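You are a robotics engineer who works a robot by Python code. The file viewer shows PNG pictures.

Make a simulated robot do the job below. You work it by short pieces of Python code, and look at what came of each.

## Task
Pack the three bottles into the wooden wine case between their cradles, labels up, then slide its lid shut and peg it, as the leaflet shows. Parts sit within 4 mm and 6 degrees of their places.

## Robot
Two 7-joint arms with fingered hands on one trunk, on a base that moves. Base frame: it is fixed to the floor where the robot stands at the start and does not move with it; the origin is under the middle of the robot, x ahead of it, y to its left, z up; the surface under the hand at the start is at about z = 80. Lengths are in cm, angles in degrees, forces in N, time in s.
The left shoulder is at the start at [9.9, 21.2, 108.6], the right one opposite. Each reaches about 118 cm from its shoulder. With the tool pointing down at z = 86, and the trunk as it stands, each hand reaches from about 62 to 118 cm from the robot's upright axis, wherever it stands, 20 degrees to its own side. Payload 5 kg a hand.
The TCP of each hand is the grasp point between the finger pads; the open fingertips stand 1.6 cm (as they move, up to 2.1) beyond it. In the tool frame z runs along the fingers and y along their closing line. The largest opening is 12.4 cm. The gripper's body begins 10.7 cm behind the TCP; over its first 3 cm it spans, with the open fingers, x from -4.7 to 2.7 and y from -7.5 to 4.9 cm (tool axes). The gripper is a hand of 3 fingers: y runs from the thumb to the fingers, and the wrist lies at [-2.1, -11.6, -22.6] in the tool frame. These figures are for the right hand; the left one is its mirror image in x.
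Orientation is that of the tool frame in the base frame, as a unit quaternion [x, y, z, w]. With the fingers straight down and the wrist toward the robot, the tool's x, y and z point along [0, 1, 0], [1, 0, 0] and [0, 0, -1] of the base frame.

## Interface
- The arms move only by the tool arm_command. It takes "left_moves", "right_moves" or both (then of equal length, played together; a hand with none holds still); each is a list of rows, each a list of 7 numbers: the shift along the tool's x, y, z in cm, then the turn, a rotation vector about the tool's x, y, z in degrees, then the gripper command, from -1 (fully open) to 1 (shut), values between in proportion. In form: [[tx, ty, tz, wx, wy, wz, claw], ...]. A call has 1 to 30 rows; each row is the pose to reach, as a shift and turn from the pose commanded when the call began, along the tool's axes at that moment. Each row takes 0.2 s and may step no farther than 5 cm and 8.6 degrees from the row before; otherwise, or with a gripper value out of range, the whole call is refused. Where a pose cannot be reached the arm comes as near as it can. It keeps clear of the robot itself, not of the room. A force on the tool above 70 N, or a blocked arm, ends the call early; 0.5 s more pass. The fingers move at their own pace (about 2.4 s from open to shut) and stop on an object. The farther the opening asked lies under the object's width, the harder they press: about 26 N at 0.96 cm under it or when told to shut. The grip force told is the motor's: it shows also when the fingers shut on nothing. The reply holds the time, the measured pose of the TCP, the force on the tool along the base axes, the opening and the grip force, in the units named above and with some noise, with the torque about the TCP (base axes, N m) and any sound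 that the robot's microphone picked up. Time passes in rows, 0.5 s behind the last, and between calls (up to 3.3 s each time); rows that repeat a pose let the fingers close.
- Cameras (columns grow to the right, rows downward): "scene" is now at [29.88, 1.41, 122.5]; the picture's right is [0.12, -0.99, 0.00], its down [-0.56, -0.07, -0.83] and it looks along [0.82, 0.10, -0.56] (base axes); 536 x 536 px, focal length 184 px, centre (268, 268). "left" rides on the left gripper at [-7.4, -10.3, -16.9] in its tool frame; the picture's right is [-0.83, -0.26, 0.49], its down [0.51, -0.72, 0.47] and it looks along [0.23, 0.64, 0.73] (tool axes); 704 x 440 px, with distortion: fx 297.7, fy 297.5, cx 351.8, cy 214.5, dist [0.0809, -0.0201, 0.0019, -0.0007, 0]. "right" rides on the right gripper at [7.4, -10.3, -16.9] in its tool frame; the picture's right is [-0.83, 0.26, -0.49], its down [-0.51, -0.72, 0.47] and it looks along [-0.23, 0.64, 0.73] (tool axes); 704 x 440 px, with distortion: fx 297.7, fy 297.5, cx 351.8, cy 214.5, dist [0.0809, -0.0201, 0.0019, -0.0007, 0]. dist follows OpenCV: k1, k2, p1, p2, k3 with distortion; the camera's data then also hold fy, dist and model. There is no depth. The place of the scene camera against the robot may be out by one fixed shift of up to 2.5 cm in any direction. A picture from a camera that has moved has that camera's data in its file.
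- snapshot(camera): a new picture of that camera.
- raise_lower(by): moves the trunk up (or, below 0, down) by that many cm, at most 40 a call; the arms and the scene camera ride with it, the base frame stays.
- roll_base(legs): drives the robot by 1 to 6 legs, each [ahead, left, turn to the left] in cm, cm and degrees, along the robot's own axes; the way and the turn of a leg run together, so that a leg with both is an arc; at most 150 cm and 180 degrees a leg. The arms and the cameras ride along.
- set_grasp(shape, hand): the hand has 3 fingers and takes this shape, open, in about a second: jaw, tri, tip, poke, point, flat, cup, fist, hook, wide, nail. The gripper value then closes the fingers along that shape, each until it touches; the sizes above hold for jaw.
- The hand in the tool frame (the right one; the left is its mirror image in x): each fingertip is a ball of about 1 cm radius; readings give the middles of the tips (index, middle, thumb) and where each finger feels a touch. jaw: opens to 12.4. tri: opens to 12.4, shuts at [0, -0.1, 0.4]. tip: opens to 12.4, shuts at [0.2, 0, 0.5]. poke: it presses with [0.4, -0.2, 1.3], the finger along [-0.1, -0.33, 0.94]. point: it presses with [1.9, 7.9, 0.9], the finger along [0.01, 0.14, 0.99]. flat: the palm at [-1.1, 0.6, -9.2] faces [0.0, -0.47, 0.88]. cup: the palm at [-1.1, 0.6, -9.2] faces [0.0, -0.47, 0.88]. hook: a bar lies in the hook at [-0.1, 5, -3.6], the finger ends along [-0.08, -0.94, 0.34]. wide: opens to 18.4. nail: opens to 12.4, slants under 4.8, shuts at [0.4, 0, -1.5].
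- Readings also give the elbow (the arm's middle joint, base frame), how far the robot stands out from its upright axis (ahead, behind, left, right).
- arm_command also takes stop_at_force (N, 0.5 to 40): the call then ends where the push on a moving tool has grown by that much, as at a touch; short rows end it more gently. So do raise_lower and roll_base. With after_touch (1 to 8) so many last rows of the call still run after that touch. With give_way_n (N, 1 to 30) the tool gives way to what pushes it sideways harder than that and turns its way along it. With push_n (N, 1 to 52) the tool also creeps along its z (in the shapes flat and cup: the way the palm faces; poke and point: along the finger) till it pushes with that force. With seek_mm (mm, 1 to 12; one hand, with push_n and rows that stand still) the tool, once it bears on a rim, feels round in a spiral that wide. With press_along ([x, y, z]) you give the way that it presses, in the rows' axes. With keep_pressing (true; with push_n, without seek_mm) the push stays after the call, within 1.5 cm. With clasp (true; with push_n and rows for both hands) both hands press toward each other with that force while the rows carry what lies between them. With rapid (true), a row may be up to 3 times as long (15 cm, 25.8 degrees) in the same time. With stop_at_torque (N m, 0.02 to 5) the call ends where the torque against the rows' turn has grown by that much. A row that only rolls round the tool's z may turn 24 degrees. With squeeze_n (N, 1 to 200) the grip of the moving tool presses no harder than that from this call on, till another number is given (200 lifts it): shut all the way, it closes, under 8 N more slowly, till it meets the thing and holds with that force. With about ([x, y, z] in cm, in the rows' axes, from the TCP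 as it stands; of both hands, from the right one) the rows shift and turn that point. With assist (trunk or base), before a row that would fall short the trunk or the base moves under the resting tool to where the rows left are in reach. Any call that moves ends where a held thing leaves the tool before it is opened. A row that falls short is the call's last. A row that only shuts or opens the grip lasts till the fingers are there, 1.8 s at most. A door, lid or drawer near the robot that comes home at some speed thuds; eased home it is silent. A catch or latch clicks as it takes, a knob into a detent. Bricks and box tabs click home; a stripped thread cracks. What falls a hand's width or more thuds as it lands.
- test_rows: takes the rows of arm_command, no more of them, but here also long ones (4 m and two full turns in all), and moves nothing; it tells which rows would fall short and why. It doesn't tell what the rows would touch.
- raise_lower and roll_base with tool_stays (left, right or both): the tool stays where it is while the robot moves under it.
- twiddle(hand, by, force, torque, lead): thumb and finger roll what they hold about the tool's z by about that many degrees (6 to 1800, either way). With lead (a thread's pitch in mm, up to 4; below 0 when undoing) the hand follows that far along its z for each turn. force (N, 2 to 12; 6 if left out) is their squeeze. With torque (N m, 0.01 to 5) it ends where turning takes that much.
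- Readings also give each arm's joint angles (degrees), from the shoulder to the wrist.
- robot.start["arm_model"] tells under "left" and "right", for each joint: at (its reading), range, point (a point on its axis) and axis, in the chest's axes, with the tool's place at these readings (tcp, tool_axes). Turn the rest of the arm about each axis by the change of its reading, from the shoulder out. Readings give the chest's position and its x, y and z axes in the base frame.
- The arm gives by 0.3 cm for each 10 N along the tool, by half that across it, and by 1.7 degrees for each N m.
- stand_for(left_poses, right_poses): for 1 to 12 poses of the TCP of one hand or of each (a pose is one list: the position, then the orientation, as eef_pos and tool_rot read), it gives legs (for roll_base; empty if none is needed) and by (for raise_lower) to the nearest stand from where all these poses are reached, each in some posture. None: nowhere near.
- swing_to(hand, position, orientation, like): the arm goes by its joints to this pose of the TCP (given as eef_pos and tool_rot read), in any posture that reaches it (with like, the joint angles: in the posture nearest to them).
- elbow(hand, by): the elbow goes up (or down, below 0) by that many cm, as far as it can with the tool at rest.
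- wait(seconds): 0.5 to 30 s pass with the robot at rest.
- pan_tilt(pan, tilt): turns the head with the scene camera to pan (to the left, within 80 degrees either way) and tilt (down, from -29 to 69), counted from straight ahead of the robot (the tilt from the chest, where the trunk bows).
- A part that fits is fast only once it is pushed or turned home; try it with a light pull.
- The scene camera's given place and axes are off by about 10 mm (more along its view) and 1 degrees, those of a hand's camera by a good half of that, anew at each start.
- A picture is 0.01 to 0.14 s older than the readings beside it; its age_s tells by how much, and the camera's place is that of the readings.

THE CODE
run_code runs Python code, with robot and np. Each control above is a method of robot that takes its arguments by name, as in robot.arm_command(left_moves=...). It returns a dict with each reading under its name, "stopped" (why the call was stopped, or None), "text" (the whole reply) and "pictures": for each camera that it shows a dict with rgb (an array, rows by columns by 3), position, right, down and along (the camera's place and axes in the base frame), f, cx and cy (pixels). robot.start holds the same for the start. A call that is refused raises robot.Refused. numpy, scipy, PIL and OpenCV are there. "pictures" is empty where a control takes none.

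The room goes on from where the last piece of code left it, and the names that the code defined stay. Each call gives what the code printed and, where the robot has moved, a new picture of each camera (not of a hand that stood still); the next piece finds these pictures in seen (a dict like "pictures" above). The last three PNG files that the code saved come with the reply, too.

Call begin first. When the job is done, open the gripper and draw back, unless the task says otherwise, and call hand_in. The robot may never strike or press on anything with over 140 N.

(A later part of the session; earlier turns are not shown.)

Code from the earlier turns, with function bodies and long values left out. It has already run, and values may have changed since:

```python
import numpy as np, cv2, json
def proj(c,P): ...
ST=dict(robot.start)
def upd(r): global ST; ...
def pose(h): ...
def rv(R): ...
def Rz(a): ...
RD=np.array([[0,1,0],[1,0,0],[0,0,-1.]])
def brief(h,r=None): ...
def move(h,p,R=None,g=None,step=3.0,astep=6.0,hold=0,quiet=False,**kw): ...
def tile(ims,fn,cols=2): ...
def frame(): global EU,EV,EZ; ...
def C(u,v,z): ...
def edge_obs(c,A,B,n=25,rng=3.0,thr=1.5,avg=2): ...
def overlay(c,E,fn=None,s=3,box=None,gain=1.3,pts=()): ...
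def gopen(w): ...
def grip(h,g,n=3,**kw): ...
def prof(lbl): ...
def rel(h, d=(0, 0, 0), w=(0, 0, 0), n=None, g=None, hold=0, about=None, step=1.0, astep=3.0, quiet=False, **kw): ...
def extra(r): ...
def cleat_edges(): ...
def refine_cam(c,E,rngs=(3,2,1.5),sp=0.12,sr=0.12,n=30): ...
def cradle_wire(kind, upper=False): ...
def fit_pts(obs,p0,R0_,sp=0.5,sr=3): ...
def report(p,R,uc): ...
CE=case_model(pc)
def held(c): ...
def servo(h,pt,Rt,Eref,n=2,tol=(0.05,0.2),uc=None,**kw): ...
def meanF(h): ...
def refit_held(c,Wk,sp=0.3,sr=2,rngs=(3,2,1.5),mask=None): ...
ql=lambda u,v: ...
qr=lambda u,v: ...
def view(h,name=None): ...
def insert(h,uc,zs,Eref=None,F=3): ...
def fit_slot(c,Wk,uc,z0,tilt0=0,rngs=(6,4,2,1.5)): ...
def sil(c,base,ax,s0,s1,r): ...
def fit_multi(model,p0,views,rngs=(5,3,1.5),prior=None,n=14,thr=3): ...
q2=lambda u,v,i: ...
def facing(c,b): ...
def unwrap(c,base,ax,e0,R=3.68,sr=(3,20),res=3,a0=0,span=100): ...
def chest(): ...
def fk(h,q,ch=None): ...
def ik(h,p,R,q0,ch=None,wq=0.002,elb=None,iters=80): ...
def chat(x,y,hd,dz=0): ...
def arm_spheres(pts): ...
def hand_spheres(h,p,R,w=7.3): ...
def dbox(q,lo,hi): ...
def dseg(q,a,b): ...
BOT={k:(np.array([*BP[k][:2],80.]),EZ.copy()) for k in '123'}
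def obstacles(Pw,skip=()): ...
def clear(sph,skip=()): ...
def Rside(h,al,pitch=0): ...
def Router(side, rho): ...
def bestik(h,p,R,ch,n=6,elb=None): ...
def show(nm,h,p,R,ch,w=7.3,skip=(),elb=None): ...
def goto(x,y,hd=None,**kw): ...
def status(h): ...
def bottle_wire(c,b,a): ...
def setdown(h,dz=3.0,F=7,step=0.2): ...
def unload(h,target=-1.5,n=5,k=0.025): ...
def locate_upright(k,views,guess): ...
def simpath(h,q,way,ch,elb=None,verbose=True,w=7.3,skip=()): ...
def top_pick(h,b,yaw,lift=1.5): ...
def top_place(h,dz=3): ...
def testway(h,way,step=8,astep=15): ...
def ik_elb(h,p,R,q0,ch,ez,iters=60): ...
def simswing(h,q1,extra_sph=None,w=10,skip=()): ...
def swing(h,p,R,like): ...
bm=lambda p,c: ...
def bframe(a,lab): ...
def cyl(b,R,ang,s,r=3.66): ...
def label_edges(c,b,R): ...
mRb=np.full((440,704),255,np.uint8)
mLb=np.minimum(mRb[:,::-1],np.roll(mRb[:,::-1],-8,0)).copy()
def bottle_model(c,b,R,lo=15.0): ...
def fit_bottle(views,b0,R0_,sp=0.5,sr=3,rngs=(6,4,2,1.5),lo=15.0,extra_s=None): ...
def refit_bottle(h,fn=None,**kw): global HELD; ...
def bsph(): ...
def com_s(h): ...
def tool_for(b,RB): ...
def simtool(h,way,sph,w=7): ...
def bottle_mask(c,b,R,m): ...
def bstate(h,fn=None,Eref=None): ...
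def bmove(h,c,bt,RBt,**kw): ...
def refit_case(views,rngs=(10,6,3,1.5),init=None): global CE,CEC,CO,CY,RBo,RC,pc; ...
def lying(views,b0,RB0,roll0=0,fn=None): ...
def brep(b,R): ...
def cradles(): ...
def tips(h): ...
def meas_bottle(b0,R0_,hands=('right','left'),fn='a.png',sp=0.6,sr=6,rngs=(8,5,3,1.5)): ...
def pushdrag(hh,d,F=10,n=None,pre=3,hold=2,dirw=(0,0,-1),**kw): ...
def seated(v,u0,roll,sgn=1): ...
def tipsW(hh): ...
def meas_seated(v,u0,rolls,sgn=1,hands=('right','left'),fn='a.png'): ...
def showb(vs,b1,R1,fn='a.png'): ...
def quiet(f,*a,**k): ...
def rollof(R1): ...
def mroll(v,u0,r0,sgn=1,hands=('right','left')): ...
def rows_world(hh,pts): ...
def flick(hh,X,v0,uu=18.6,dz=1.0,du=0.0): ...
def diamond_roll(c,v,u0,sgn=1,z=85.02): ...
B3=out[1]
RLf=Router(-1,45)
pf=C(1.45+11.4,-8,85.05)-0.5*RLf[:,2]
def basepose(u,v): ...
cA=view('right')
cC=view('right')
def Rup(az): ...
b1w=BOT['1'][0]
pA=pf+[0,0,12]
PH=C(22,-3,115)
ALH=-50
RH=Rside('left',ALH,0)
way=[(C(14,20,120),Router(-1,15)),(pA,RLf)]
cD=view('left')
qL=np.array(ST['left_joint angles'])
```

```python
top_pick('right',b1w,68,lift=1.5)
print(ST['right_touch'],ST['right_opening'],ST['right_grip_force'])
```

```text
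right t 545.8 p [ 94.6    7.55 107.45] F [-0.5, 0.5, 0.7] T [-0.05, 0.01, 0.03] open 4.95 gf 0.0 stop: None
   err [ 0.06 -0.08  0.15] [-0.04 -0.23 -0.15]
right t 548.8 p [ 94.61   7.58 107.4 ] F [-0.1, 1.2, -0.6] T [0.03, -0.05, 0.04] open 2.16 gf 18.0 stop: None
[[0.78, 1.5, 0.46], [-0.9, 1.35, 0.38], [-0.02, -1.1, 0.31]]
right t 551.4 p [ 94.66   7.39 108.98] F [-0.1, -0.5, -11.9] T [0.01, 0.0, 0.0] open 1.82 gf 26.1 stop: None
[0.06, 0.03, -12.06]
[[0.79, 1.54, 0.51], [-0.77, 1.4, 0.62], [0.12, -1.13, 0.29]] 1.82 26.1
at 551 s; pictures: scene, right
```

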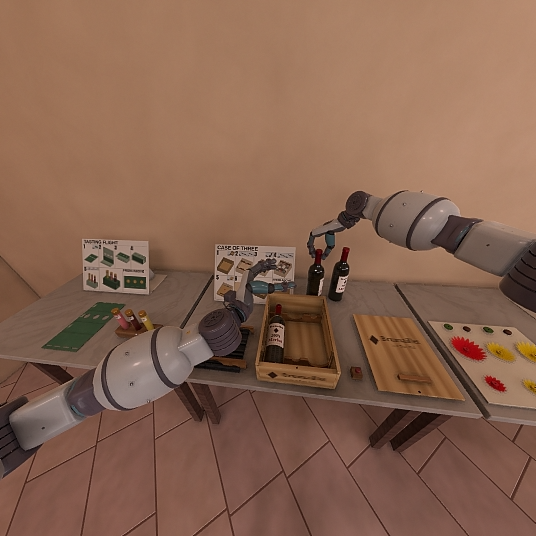

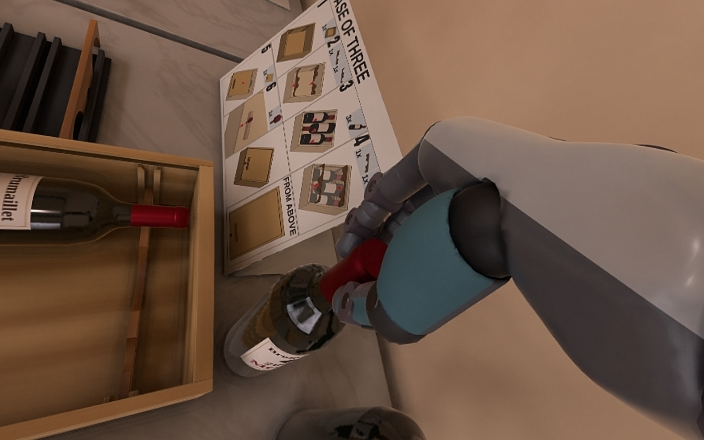

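```python
del BOT['1']
pR=PH+[0,0,27.3-11.3]
way=[(np.array([92,7.8,122.]),Rz(55)@RD),(pR,Rz(-33)@RD)]
testway('right',way)
for p_,R_ in way:
    r=move('right',p_,R_,step=2.5,astep=6,hold=0 if p_ is not pR else 3)
    assert not r['stopped']
status('right'); print(ST['right_touch'],meanF('right'))
cL=view('left'); cR=view('right')
pr,Rr_=pose('right')
b0=pr+[0,0,-27.35]+0.15*Rr_[:,1]
cL['mask']=mLb; cR['mask']=mRb
bb,RB=fit_bottle([cL,cR],b0,Rup(175),sp=0.4,sr=3,rngs=(8,5,3,1.5),lo=3)
print(bb,RB[:,2],np.degrees(np.arctan2(RB[1,0],RB[0,0]))%360, 'COM',bb+11.35*RB[:,2],PH)
tile([overlay(c,bottle_wire(c,bb,RB[:,2])+label_edges(c,bb,RB),None,2) for c in (cL,cR)],'a.png',1)
```

```text
8 rows: every row is in reach
right fingertips at the last pose, as now bent (base frame): [[78.1, 10.9, 130.4], [76.8, 8.9, 130.4], [74.2, 12.1, 130.5]]
right t 553.7 p [ 91.73   8.08 121.92] F [0.7, 0.7, -12.3] T [0.01, -0.01, 0.0] open 1.84 gf 26.1 stop: None
   err [-0.27  0.28 -0.08] [-0.33  0.1   0.09]
right t 558.4 p [ 76.06  10.67 130.89] F [0.6, -0.2, -11.5] T [-0.03, 0.01, 0.0] open 1.83 gf 26.2 stop: None
   err [ 0.14 -0.12 -0.11] [-0.05 -0.16 -0.28]
right q [129.4, 27.1, -100.9, 97.7, 77.4, -100.7, 107.4] elbow [51.66, -26.97, 153.29] arm clr (np.float64(41.48), 'wall', 8)
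[[0.77, 1.41, 0.47], [-0.88, 1.38, 0.49], [0.05, -1.04, 0.29]] [0.02, -0.36, -12.06]
bottle fit d [-0.33  0.19  0.    0.93  1.27  0.49] 127 0.28
[ 75.59  10.97 103.55] [ 0.02 -0.02  1.  ] 175.49947167310344 COM [ 75.85  10.78 114.9 ] [ 75.92  10.79 115.  ]
at 558 s; pictures: scene, right, a.png
```

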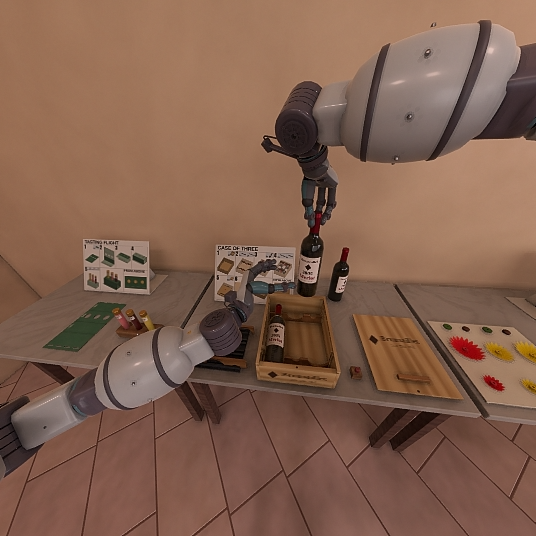

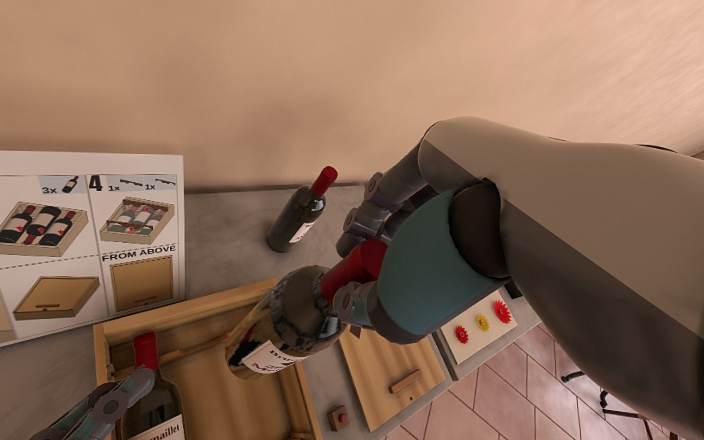

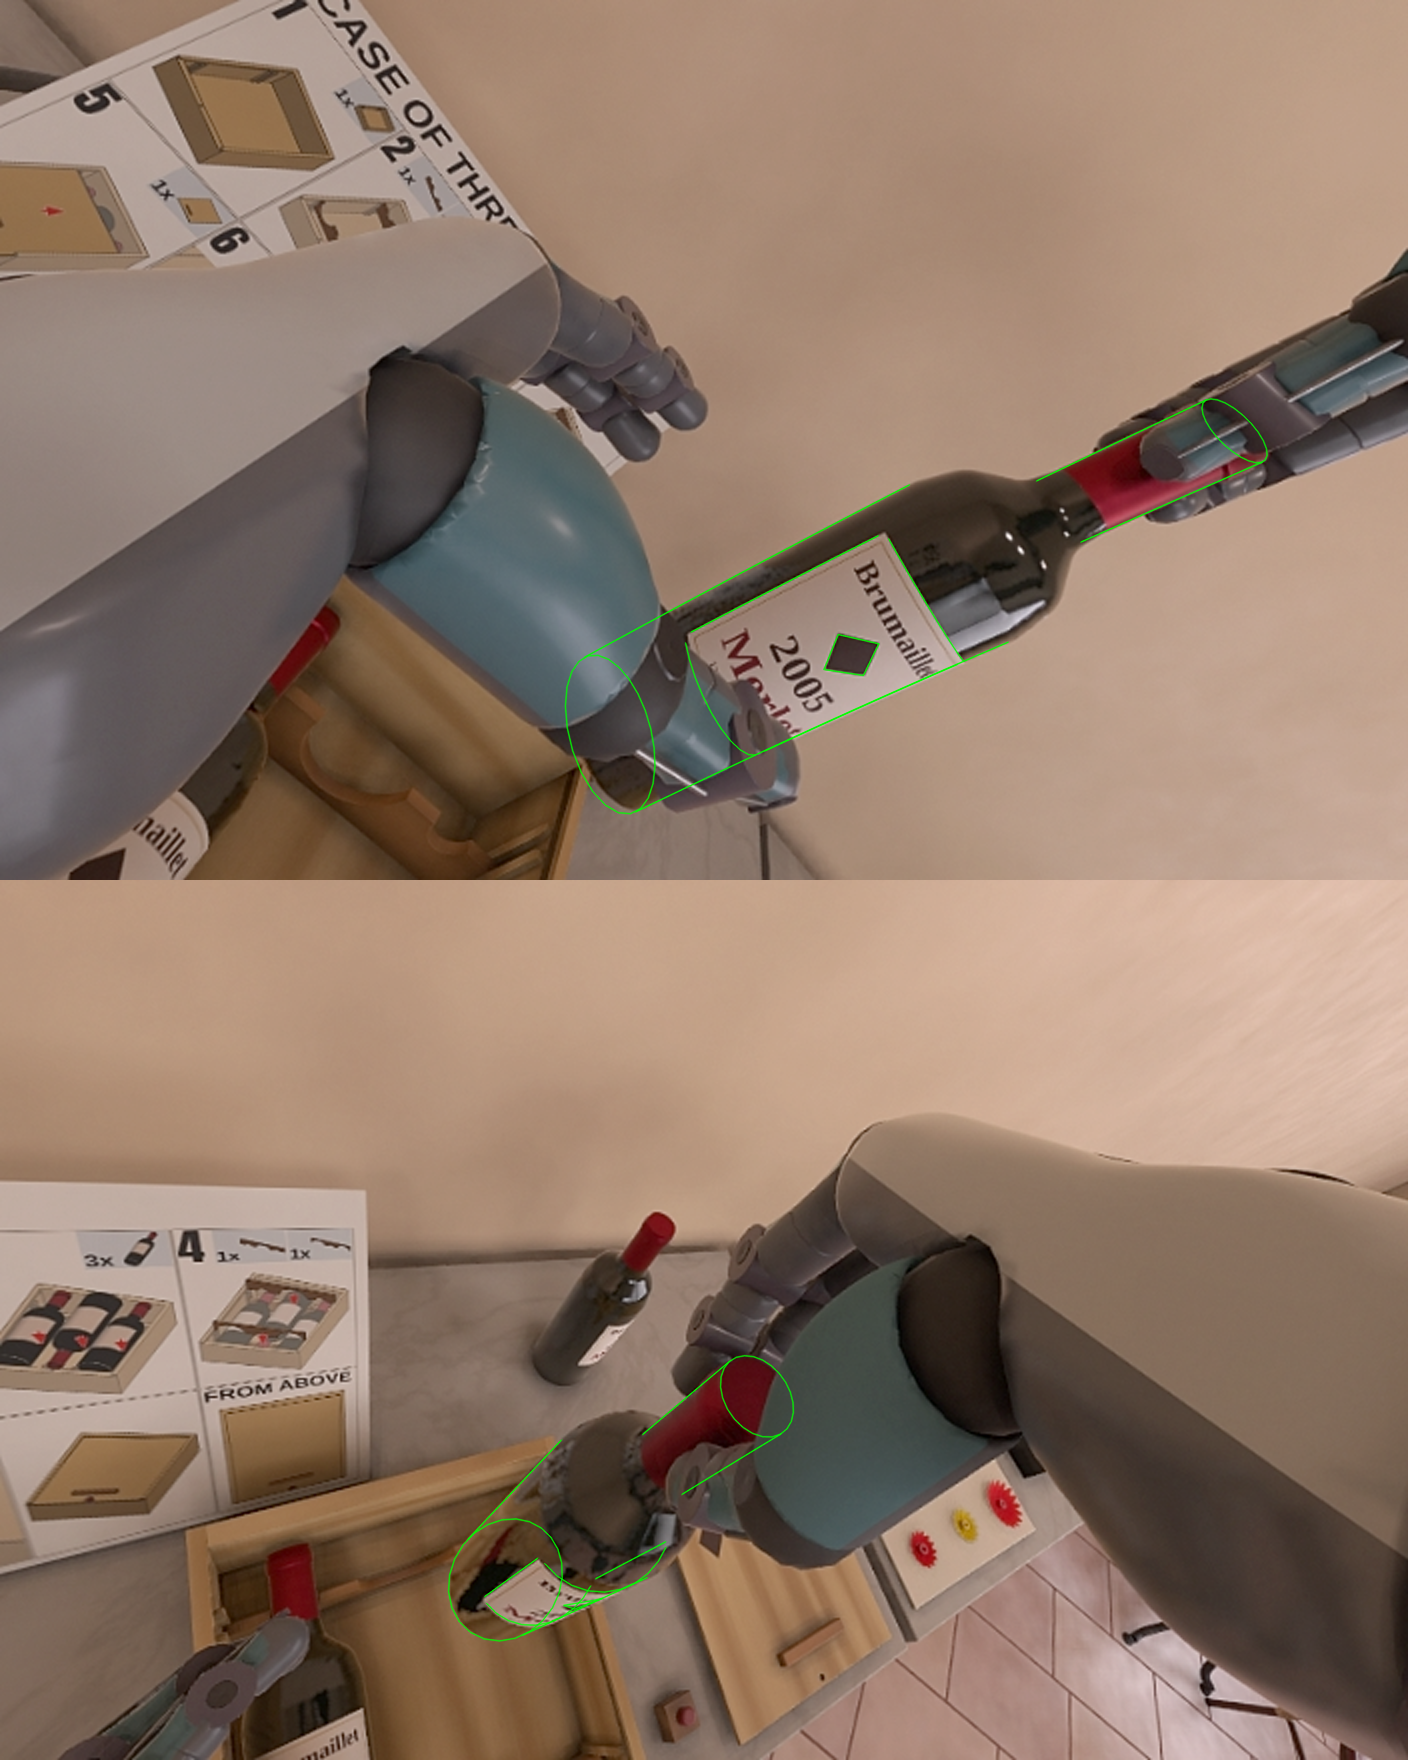

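```python
def grip_pose(hh,bb,RB,rho,s=11.3,depth=0.2):
    a=RB[:,2]; l=RB[:,0]
    x=a if hh=='right' else -a
    # label in tool = (0,-sin rho,-cos rho)
    n=np.cross(x,l); z=-np.cos(np.radians(rho))*l-np.sin(np.radians(rho))*n
    Rt=np.array([x,np.cross(z,x),z]).T
    assert np.allclose(Rt.T@l,[0,-np.sin(np.radians(rho)),-np.cos(np.radians(rho))],atol=1e-3),Rt.T@l
    return bb+s*a-depth*z,Rt
try: pg,Rg=grip_pose('left',bb,RB,45)
except AssertionError as e: print('sign',e)
```

```text
at 558 s; pictures: none, as the robot has not moved
```

```python
print(pg,rv(Rg@RH.T))
r=move('left',pg-6*Rg[:,2],Rg,step=1.5,astep=3)
r=move('left',pg,Rg,step=0.7,hold=2,stop_at_force=4)
cL=view('left'); cL['mask']=mLb; cR=view('right'); cR['mask']=mRb
bb,RB=fit_bottle([cL,cR],bb,RB,sp=0.3,sr=2,rngs=(5,3,1.5),lo=3)
pl,Rl=pose('left'); print('in tool: COM',Rl.T@(bb+11.35*RB[:,2]-pl),'axis',np.degrees(Rl.T@RB[:,2]),'label',np.degrees(np.arctan2(-(Rl.T@RB[:,0])[1],-(Rl.T@RB[:,0])[2])))
print(ST['left_fingertips'],meanF('left'),ST['right_force'])
overlay(cL,bottle_wire(cL,bb,RB[:,2])+label_edges(cL,bb,RB),'a.png',2)
```

```text
[ 75.71  10.94 114.85] [0.93 1.27 0.49]
left t 560.4 p [ 71.74  15.52 114.97] F [-0.3, 0.6, -0.8] T [0.01, -0.01, 0.02] open 10.59 gf 0.1 stop: None
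   err [-0.08  0.02 -0.04] [0.13 0.03 0.08]
left t 563.4 p [ 75.8   10.9  114.84] F [0.0, -0.3, 0.7] T [-0.01, 0.0, -0.02] open 10.59 gf 0.0 stop: None
   err [ 0.09 -0.04 -0.01] [0.13 0.03 0.08]
bottle fit d [ 0.28 -0.04 -0.09  0.12 -0.66 -0.82] 102 0.25
in tool: COM [0.03 0.15 0.33] axis [-57.29  -0.54  -0.45] label 44.116994853286236
[[-1.22, 6.15, 0.54], [1.15, 6.19, 0.49], [-0.02, -6.38, 0.39]] [0.27, -0.07, 0.18] [-0.7, -0.4, -12.3]
at 563 s; pictures: scene, left, a.png
```

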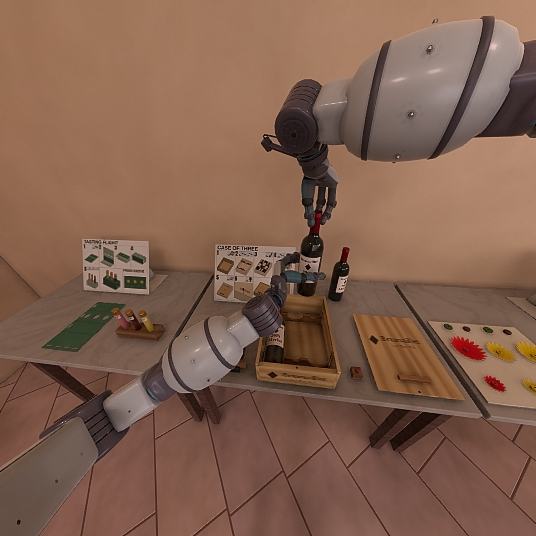

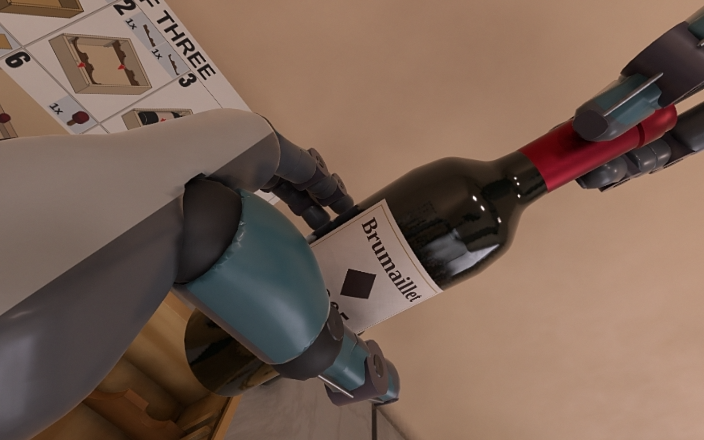

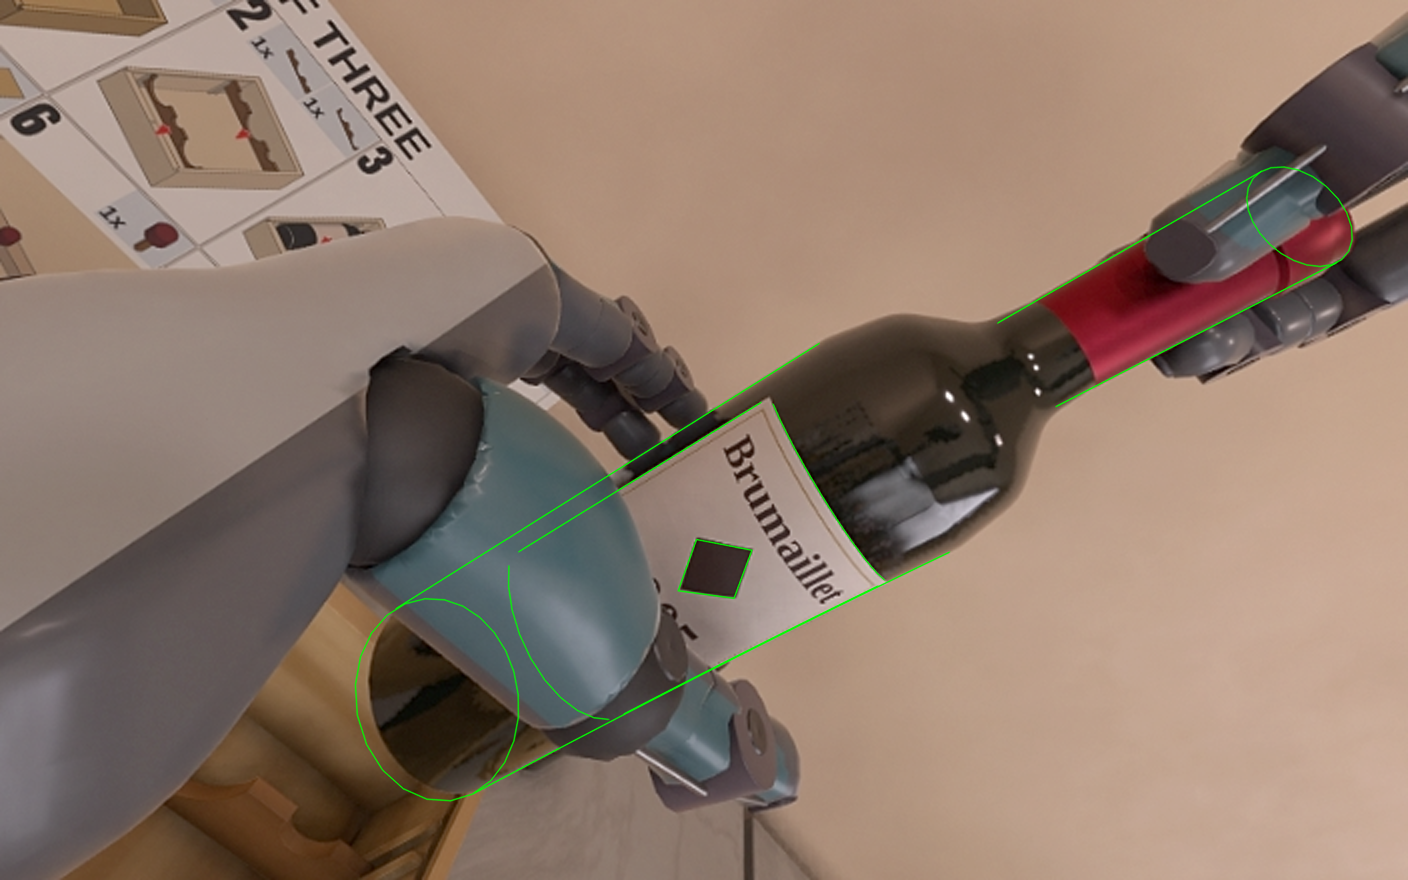

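```python
r=rel('left',Rl@np.array([0,0.12,0.17]),hold=1)
r=grip('left',1,4,squeeze_n=200); brief('left',r)
r=upd(robot.wait(seconds=0.8)); extra(r); brief('left'); brief('right')
cL=view('left'); cL['mask']=mLb
bb,RB=fit_bottle([cL],bb,RB,sp=0.2,sr=1.5,rngs=(4,3,1.5),lo=3)
pl,Rl=pose('left'); print('in tool: COM',Rl.T@(bb+11.35*RB[:,2]-pl),'axis',np.degrees(Rl.T@RB[:,2]),'label',np.degrees(np.arctan2(-(Rl.T@RB[:,0])[1],-(Rl.T@RB[:,0])[2])))
HELD=dict(p=Rl.T@(bb-pl),R=Rl.T@RB)
```

```text
left t 564.0 p [ 75.96  10.83 114.71] F [0.7, 0.0, 0.8] T [-0.02, 0.0, 0.01] open 10.59 gf 0.1 stop: None
left t 566.5 p [ 75.96  10.84 114.72] F [0.3, -0.3, -0.8] T [0.04, -0.01, 0.02] open 6.18 gf 25.8 stop: None
  | left_mean force: [0.63, -0.37, 0.11]
  | left_fingertips: [[-1.25, 3.9, 0.44], [1.21, 3.98, 0.48], [-0.04, -4.46, 0.41]]
  | left_touch: [[-1.18, 3.31, 0.36], [1.29, 3.25, 0.41], [0.02, -3.8, 0.46]]
  | right_mean force: [-0.38, -0.07, -12.11]
  | right_fingertips: [[1.28, 1.97, 0.49], [-1.26, 2.05, 0.53], [-0.02, -1.95, 0.27]]
  | right_touch: [[0.8, 1.39, 0.56], [-0.79, 1.4, 0.5], [-0.04, -1.2, 0.46]]
left t 567.3 p [ 75.96  10.84 114.72] F [0.7, -0.1, -0.1] T [0.07, 0.0, 0.0] open 6.18 gf 26.4 stop: None
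right t 567.3 p [ 75.98  10.74 130.92] F [-0.4, -0.9, -13.0] T [0.0, 0.07, 0.02] open 1.83 gf 26.0 stop: None
bottle fit d [-0.29 -0.2   0.   -0.89 -0.48 -0.48] 67 0.19
in tool: COM [-0.09 -0.28  0.16] axis [-57.27  -0.4   -1.58] label 43.790898663272166
at 567 s; pictures: scene, left
```

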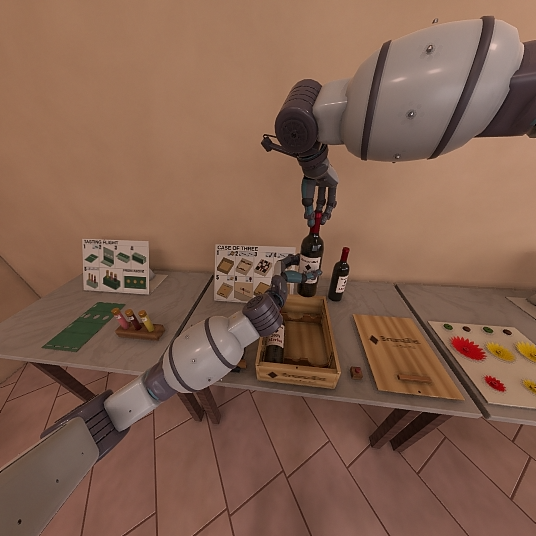

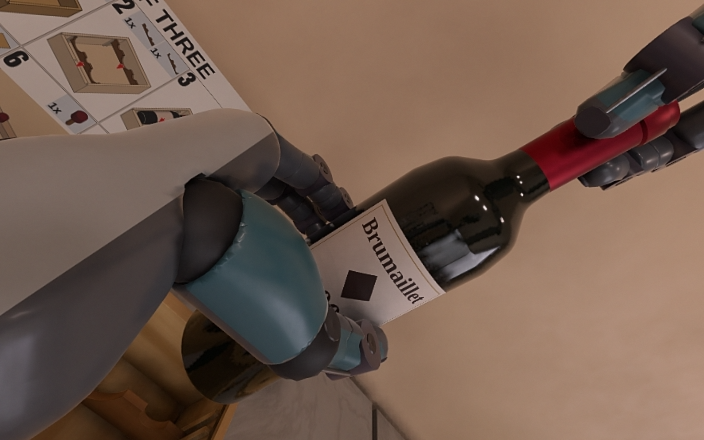

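```python
HELD['p']=HELD['p']; RBt=seated(-8,1.45,0)[1]
def seatp(h_,dv=0.0,u0=1.45): return C(u0,-8+dv,85.05+h_)
pT,RT=tool_for(seatp(10,0.6),RBt)
print(simtool('left',[(pT,RT)],bsph(),w=6.8))
r=grip('right',gopen(5.5),4); print(ST['right_opening'],ST['right_force'],ST['left_force'],ST['left_touch'])
assert ST['left_force'][2]<-10
r=rel('right',[0,0,7],step=2.0,quiet=True)
r=rel('right',np.array([0,0,2])-22*EV-4*EU,step=4.5,quiet=True)
r=move('left',pT,RT,step=2.5,astep=5.5,hold=1); status('left'); print(ST['left_touch'],meanF('left'),ST['left_ft_torque'])
c=bstate('left','a.png'); print('com s',com_s('left'))
```

```text
tool path clearance (np.float64(1.67), 'caseF', 20, np.float64(1.0))
1.67
5.35 [0.4, -0.2, -0.4] [0.0, 0.6, -5.2] [[-1.04, 3.31, 0.37], [1.32, 3.33, 0.44], [0.14, -3.8, 0.31]]
Traceback (most recent call last):
  File "code120", line 6, in <module>
    assert ST['left_force'][2]<-10
           ^^^^^^^^^^^^^^^^^^^^^^^
AssertionError
at 570 s; pictures: scene, right
```

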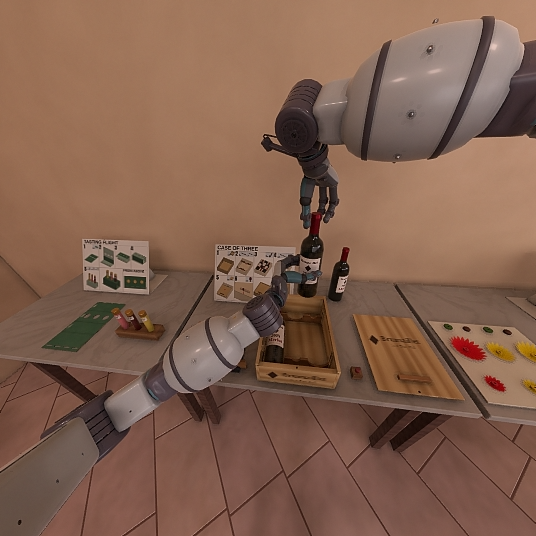

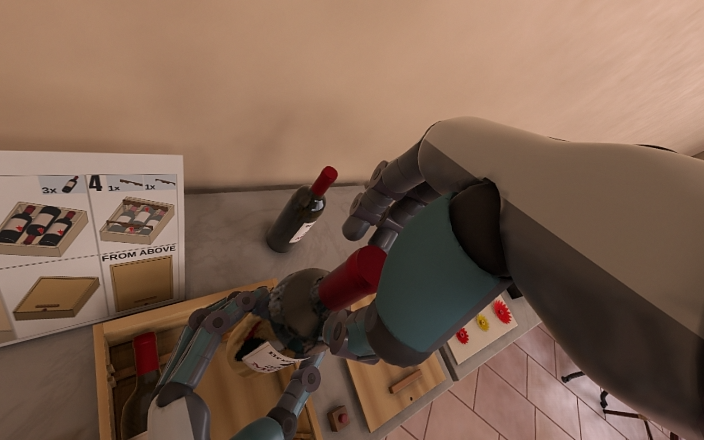

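```python
r=upd(robot.wait(seconds=0.5)); extra(r); brief('left'); brief('right')
c=refit_bottle('left','a.png',rngs=(4,3,1.5),sp=0.3,sr=1.5)
```

```text
| left_mean force: [0.12, -0.08, -6.15]
  | left_fingertips: [[-1.1, 3.92, 0.45], [1.34, 4.06, 0.49], [0.09, -4.53, 0.39]]
  | left_touch: [[-1.15, 3.29, 0.43], [1.3, 3.25, 0.41], [0.11, -3.81, 0.4]]
  | right_mean force: [0.03, 0.04, 0.48]
  | right_fingertips: [[1.34, 3.72, 0.43], [-1.13, 3.61, 0.53], [-0.09, -3.91, 0.31]]
left t 570.0 p [ 76.05  10.83 114.55] F [-0.4, 0.2, -6.2] T [0.03, 0.02, 0.0] open 6.09 gf 26.2 stop: None
right t 570.0 p [ 76.01  10.73 130.94] F [-0.7, 0.3, -0.4] T [0.02, 0.0, 0.05] open 5.35 gf 0.0 stop: None
bottle fit d [ 0.01  0.06 -0.2  -0.24 -0.82 -0.33] 75 0.16
  in tool: s12 point [-0.53 -0.24  0.11] axis [-57.24  -0.87  -2.3 ] label ang 43.5
at 570 s; pictures: scene, a.png
```

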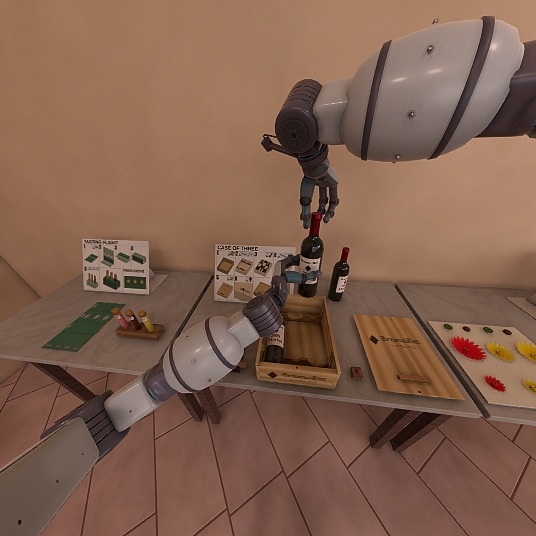

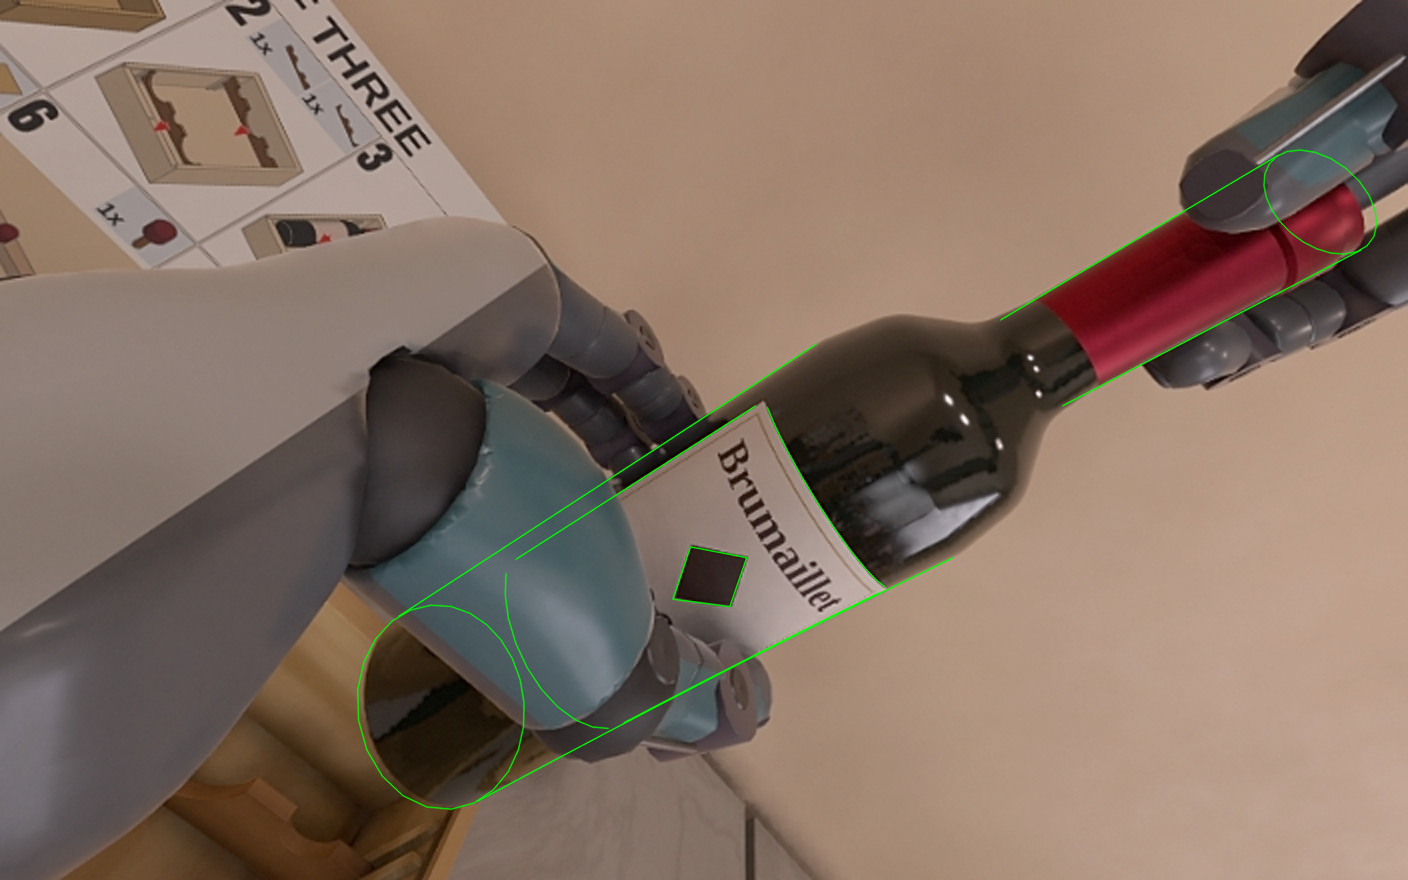

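```python
r=rel('right',[0,0,7],step=1.5,stop_at_force=5); print(ST['left_force'])
assert not r['stopped']
r=rel('right',np.array([0,0,2])-22*EV-4*EU,step=4.5,quiet=True); print(ST['left_force'],ST['right_force'])
pT,RT=tool_for(seatp(10,0.6),RBt)
r=move('left',pT,RT,step=2.5,astep=5.5,hold=1); status('left'); print(ST['left_touch'],meanF('left'),ST['left_ft_torque'])
c=bstate('left','a.png'); print('com s',com_s('left'))
```

```text
right t 573.5 p [ 76.01  10.82 138.03] F [0.9, 0.9, 0.7] T [0.03, -0.02, -0.02] open 5.35 gf 0.1 stop: None
[-0.6, -0.1, -12.3]
[0.2, 0.1, -10.9] [0.4, 0.1, 0.2]
left t 579.7 p [67.33  5.38 94.94] F [0.1, 0.7, -12.1] T [0.03, -0.02, -0.04] open 6.01 gf 25.8 stop: None
   err [-0.23  0.04 -0.04] [-0.07  0.43  0.08]
left q [60.2, 14.8, -50.9, 97.6, 53.1, -109.7, 149.4] elbow [36.33, 42.1, 104.06] arm clr (np.float64(12.96), 'caseL', 4)
[[-1.14, 3.38, 0.48], [1.18, 3.52, 0.39], [0.34, -3.65, 0.37]] [0.12, -0.08, -6.15] [0.03, -0.02, -0.04]
bottle fit d [-0.16  0.02 -0.14 -0.64 -0.1  -1.46] 64 0.23
  in tool: s12 point [-0.38 -0.11  0.18] axis [-57.25  -1.93  -1.3 ] label ang 42.8
cam refine [ 0.03  0.02  0.01  0.01 -0.01 -0.01] 15 med 0.06
  base [ 1.15 -7.07 94.95] tip [30.89 -7.77 94.8 ] label roll 0.6
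com s 11.42337248544633
at 580 s; pictures: scene, right, left, a.png
```

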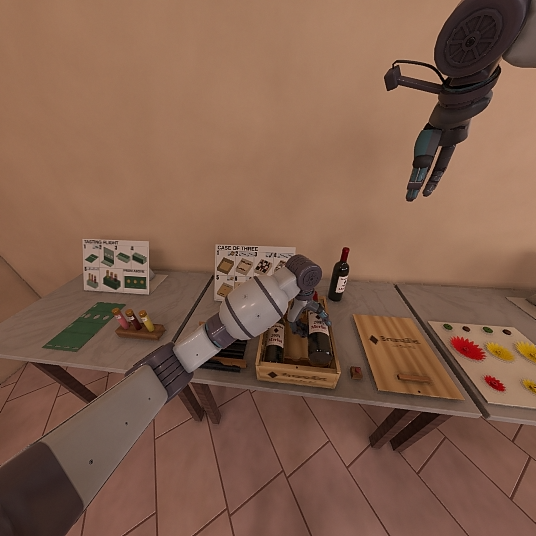

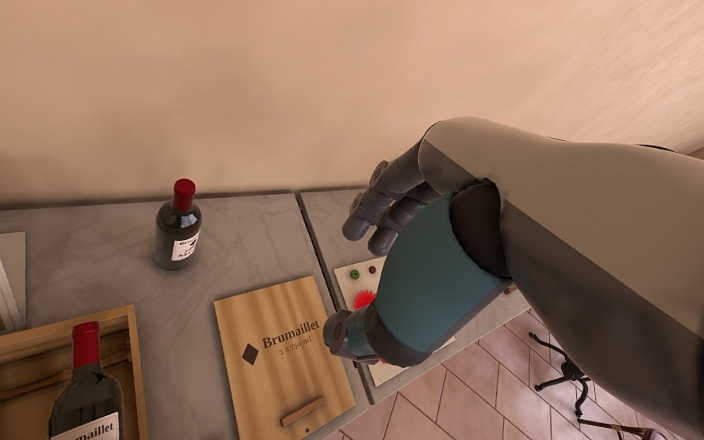

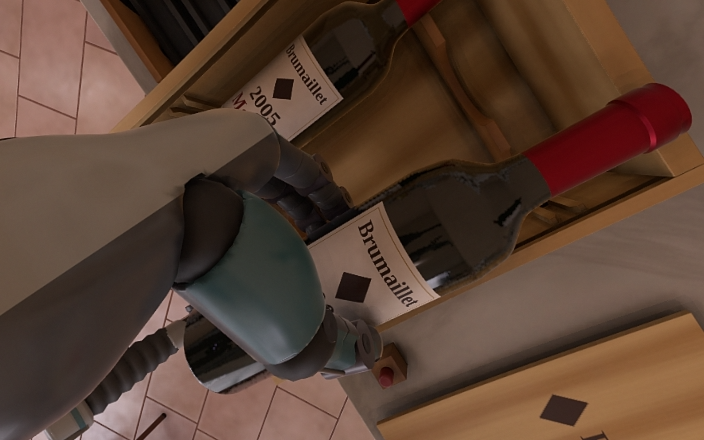

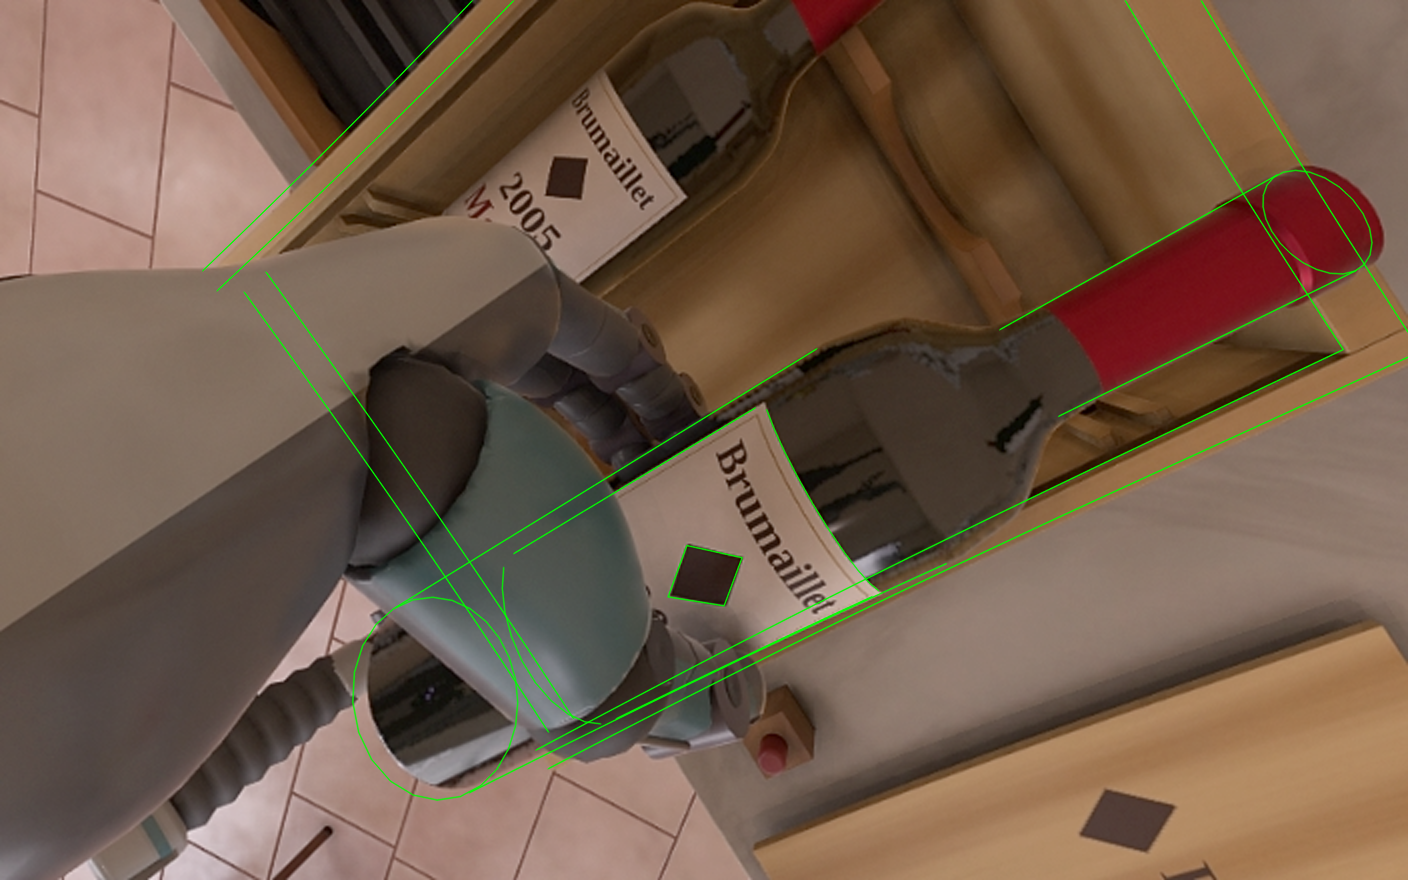

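```python
def bstate2(hh,fn=None,sp=0.25,sr=1.5,rngs=(3,2,1.5),other=True):
    global HELD
    c=view(hh); c['mask']=mRb if hh=='right' else mLb
    b0,R0_=held(c); vs=[c]
    if other:
        o='left' if hh=='right' else 'right'; c2=view(o); c2['mask']=mRb if o=='right' else mLb
        m=c2['mask']; c2['mask']=bottle_mask(c2,b0,R0_,m); c2=quiet(refine_cam,c2,CE,rngs=(2.5,1.5),sp=0.08,sr=0.08); c2['mask']=m; vs.append(c2)
    bb,RB=fit_bottle(vs,b0,R0_,sp=sp,sr=sr,rngs=rngs,lo=3)
    HELD=dict(p=c['tR'].T@(bb-c['tp']),R=c['tR'].T@RB)
    print('  in tool: s12 point',HELD['p']+12*HELD['R'][:,2],'axis',np.degrees(HELD['R'][:,2]),'label ang %.1f'%np.degrees(np.arctan2(-HELD['R'][1,0],-HELD['R'][2,0])))
    brep(bb,RB)
    if fn: tile([overlay(v_,bottle_wire(v_,bb,RB[:,2])+label_edges(v_,bb,RB)+CE,None,2) for v_ in vs],fn,1)
    return c
c=bstate2('left','a.png')
```

```text
bottle fit d [ 0.17 -0.   -0.12  0.14 -2.78  0.43] 104 0.38
  in tool: s12 point [-0.56 -0.06  0.28] axis [-57.07  -3.53  -3.6 ] label ang 42.6
  base [ 1.29 -7.21 94.25] tip [31.01 -7.68 95.53] at cradles [ 5.69 -7.28 94.44] [26.56 -7.61 95.34] label roll (toward left) 0.9
at 580 s; pictures: a.png
```

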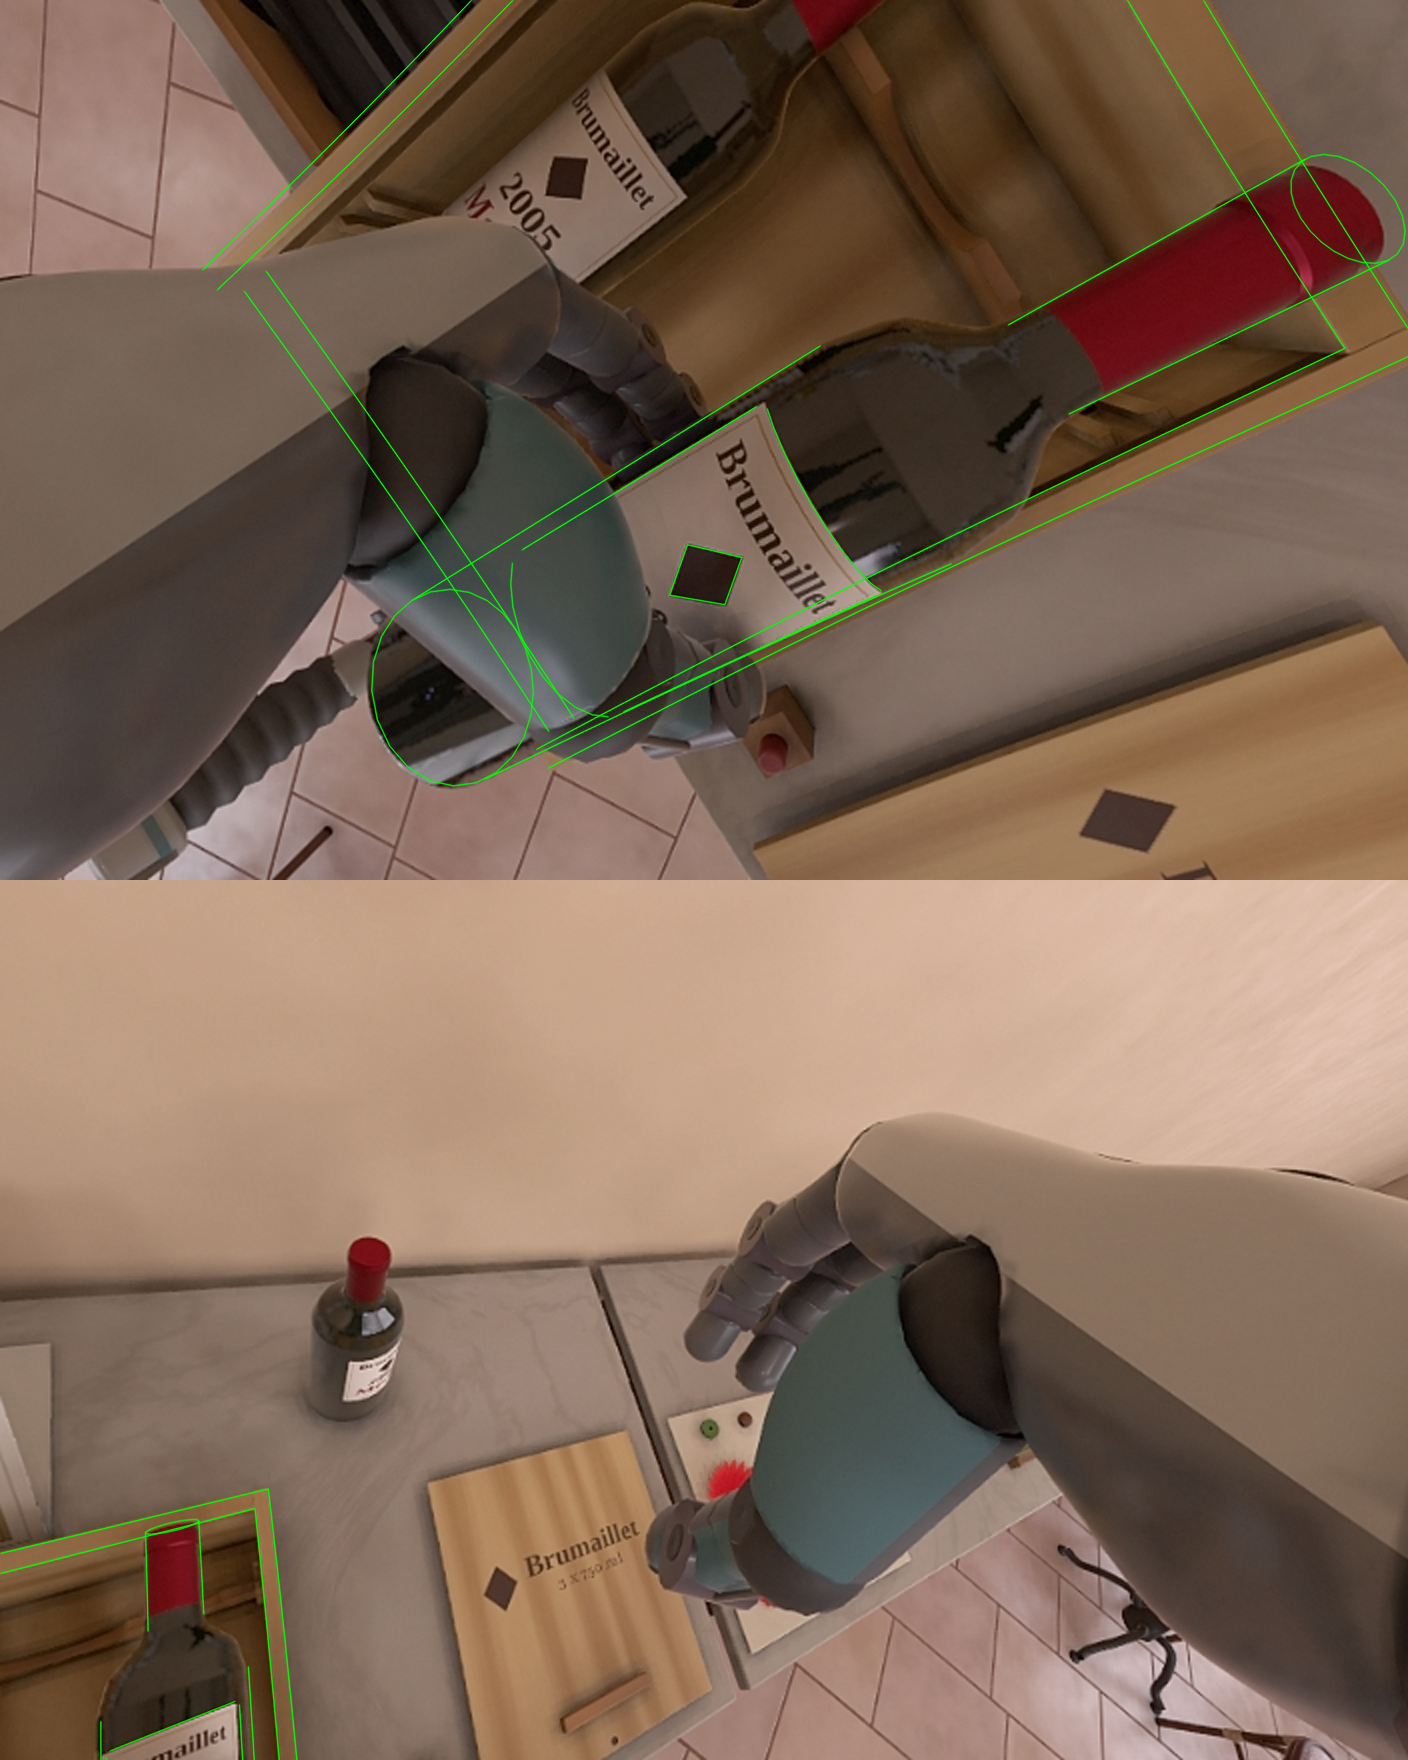

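```python
def ring(c,b,R,s,r,n=24,thr=0.35):
    A=np.linspace(0,2*np.pi,n+1); Pp=b+s*R[:,2]+r*(np.cos(A)[:,None]*R[:,0]+np.sin(A)[:,None]*R[:,1])
    return list(zip(Pp[:-1],Pp[1:]))
def ring_meas(c,b,R,s,r,rng=5):
    ds=[]
    for A,B in ring(c,b,R,s,r):
        m=(A+B)/2; n=m-b-s*R[:,2]; v=c['position']-m
        if n@v/np.linalg.norm(n)/np.linalg.norm(v)<0.45: continue
        for t_,uv,nr,g in edge_obs(c,A,B,2,rng,thr=3,avg=1):
            Pq=A+(B-A)*t_; k=(proj(c,Pq+0.1*R[:,2])-proj(c,Pq))@nr/0.1; ds.append(s+(uv-proj(c,Pq))@nr/k)
    return np.round(ds,2)
for c_,k in ((cA,0),(cC,0),(cA,1)):
    b_=np.array([[94.58,7.77,80],[102.03,-4.09,80]][k]); R_=Rup([276,227.5][k])
    print('caps',ring_meas(c_,b_,R_,23.7,1.43,3),'tip',ring_meas(c_,b_,R_,29.75,1.5,3),'heel',ring_meas(c_,b_,R_,0.1,3.6,3))
```

```text
caps [24.03 23.99 23.96 23.96 24.01 24.07 24.07 24.06 24.11 24.03 24.06 24.01] tip [29.98 29.96 30.02 30.   29.2  29.17 29.21 29.17 29.25 29.23] heel []
caps [] tip [] heel []
caps [23.77 23.77 23.73 23.6  23.74 23.83 23.82 23.85 23.85 23.89 23.84 23.87] tip [29.28 28.9  29.82 29.81 29.8  29.79 29.83 29.84 29.54 29.54 29.59 29.25] heel [-0.07  0.01 -0.01  0.02  0.04  0.04 -0.01 -0.  ]
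at 580 s; pictures: none, as the robot has not moved
```

```python
def bottle_model(c,b,R,lo=15.0):
    a=R[:,2]; E=sil(c,b,a,lo,18.3,3.63)+sil(c,b,a,24.2,28,1.41)
    return E+list(label_edges(c,b,R))+ring(c,b,R,23.95,1.43,16)+ring(c,b,R,29.92,1.5,16)+ring(c,b,R,0.02,3.6,24)
def rings(c,b,R): return ring(c,b,R,23.95,1.43,16)+ring(c,b,R,29.92,1.5,16)
c=view('left'); pl,Rl=pose('left')
b_=C(1.22,-7.14,94.7); a_=C(30.95,-7.73,95.05)-b_; R_=bframe(a_,EZ)
HELD=dict(p=Rl.T@(b_-pl),R=Rl.T@R_)
c=bstate2('left','a.png',rngs=(4,3,2,1.5))
```

```text
bottle fit d [ 0.    0.1  -0.   -0.41 -1.27  0.02] 115 0.41
  in tool: s12 point [-0.54 -0.1   0.19] axis [-57.11  -3.32  -3.16] label ang 42.9
  base [ 1.27 -7.15 94.44] tip [31.   -7.69 95.48] at cradles [ 5.67 -7.23 94.59] [26.55 -7.61 95.32] label roll (toward left) 0.6
at 580 s; pictures: a.png
```

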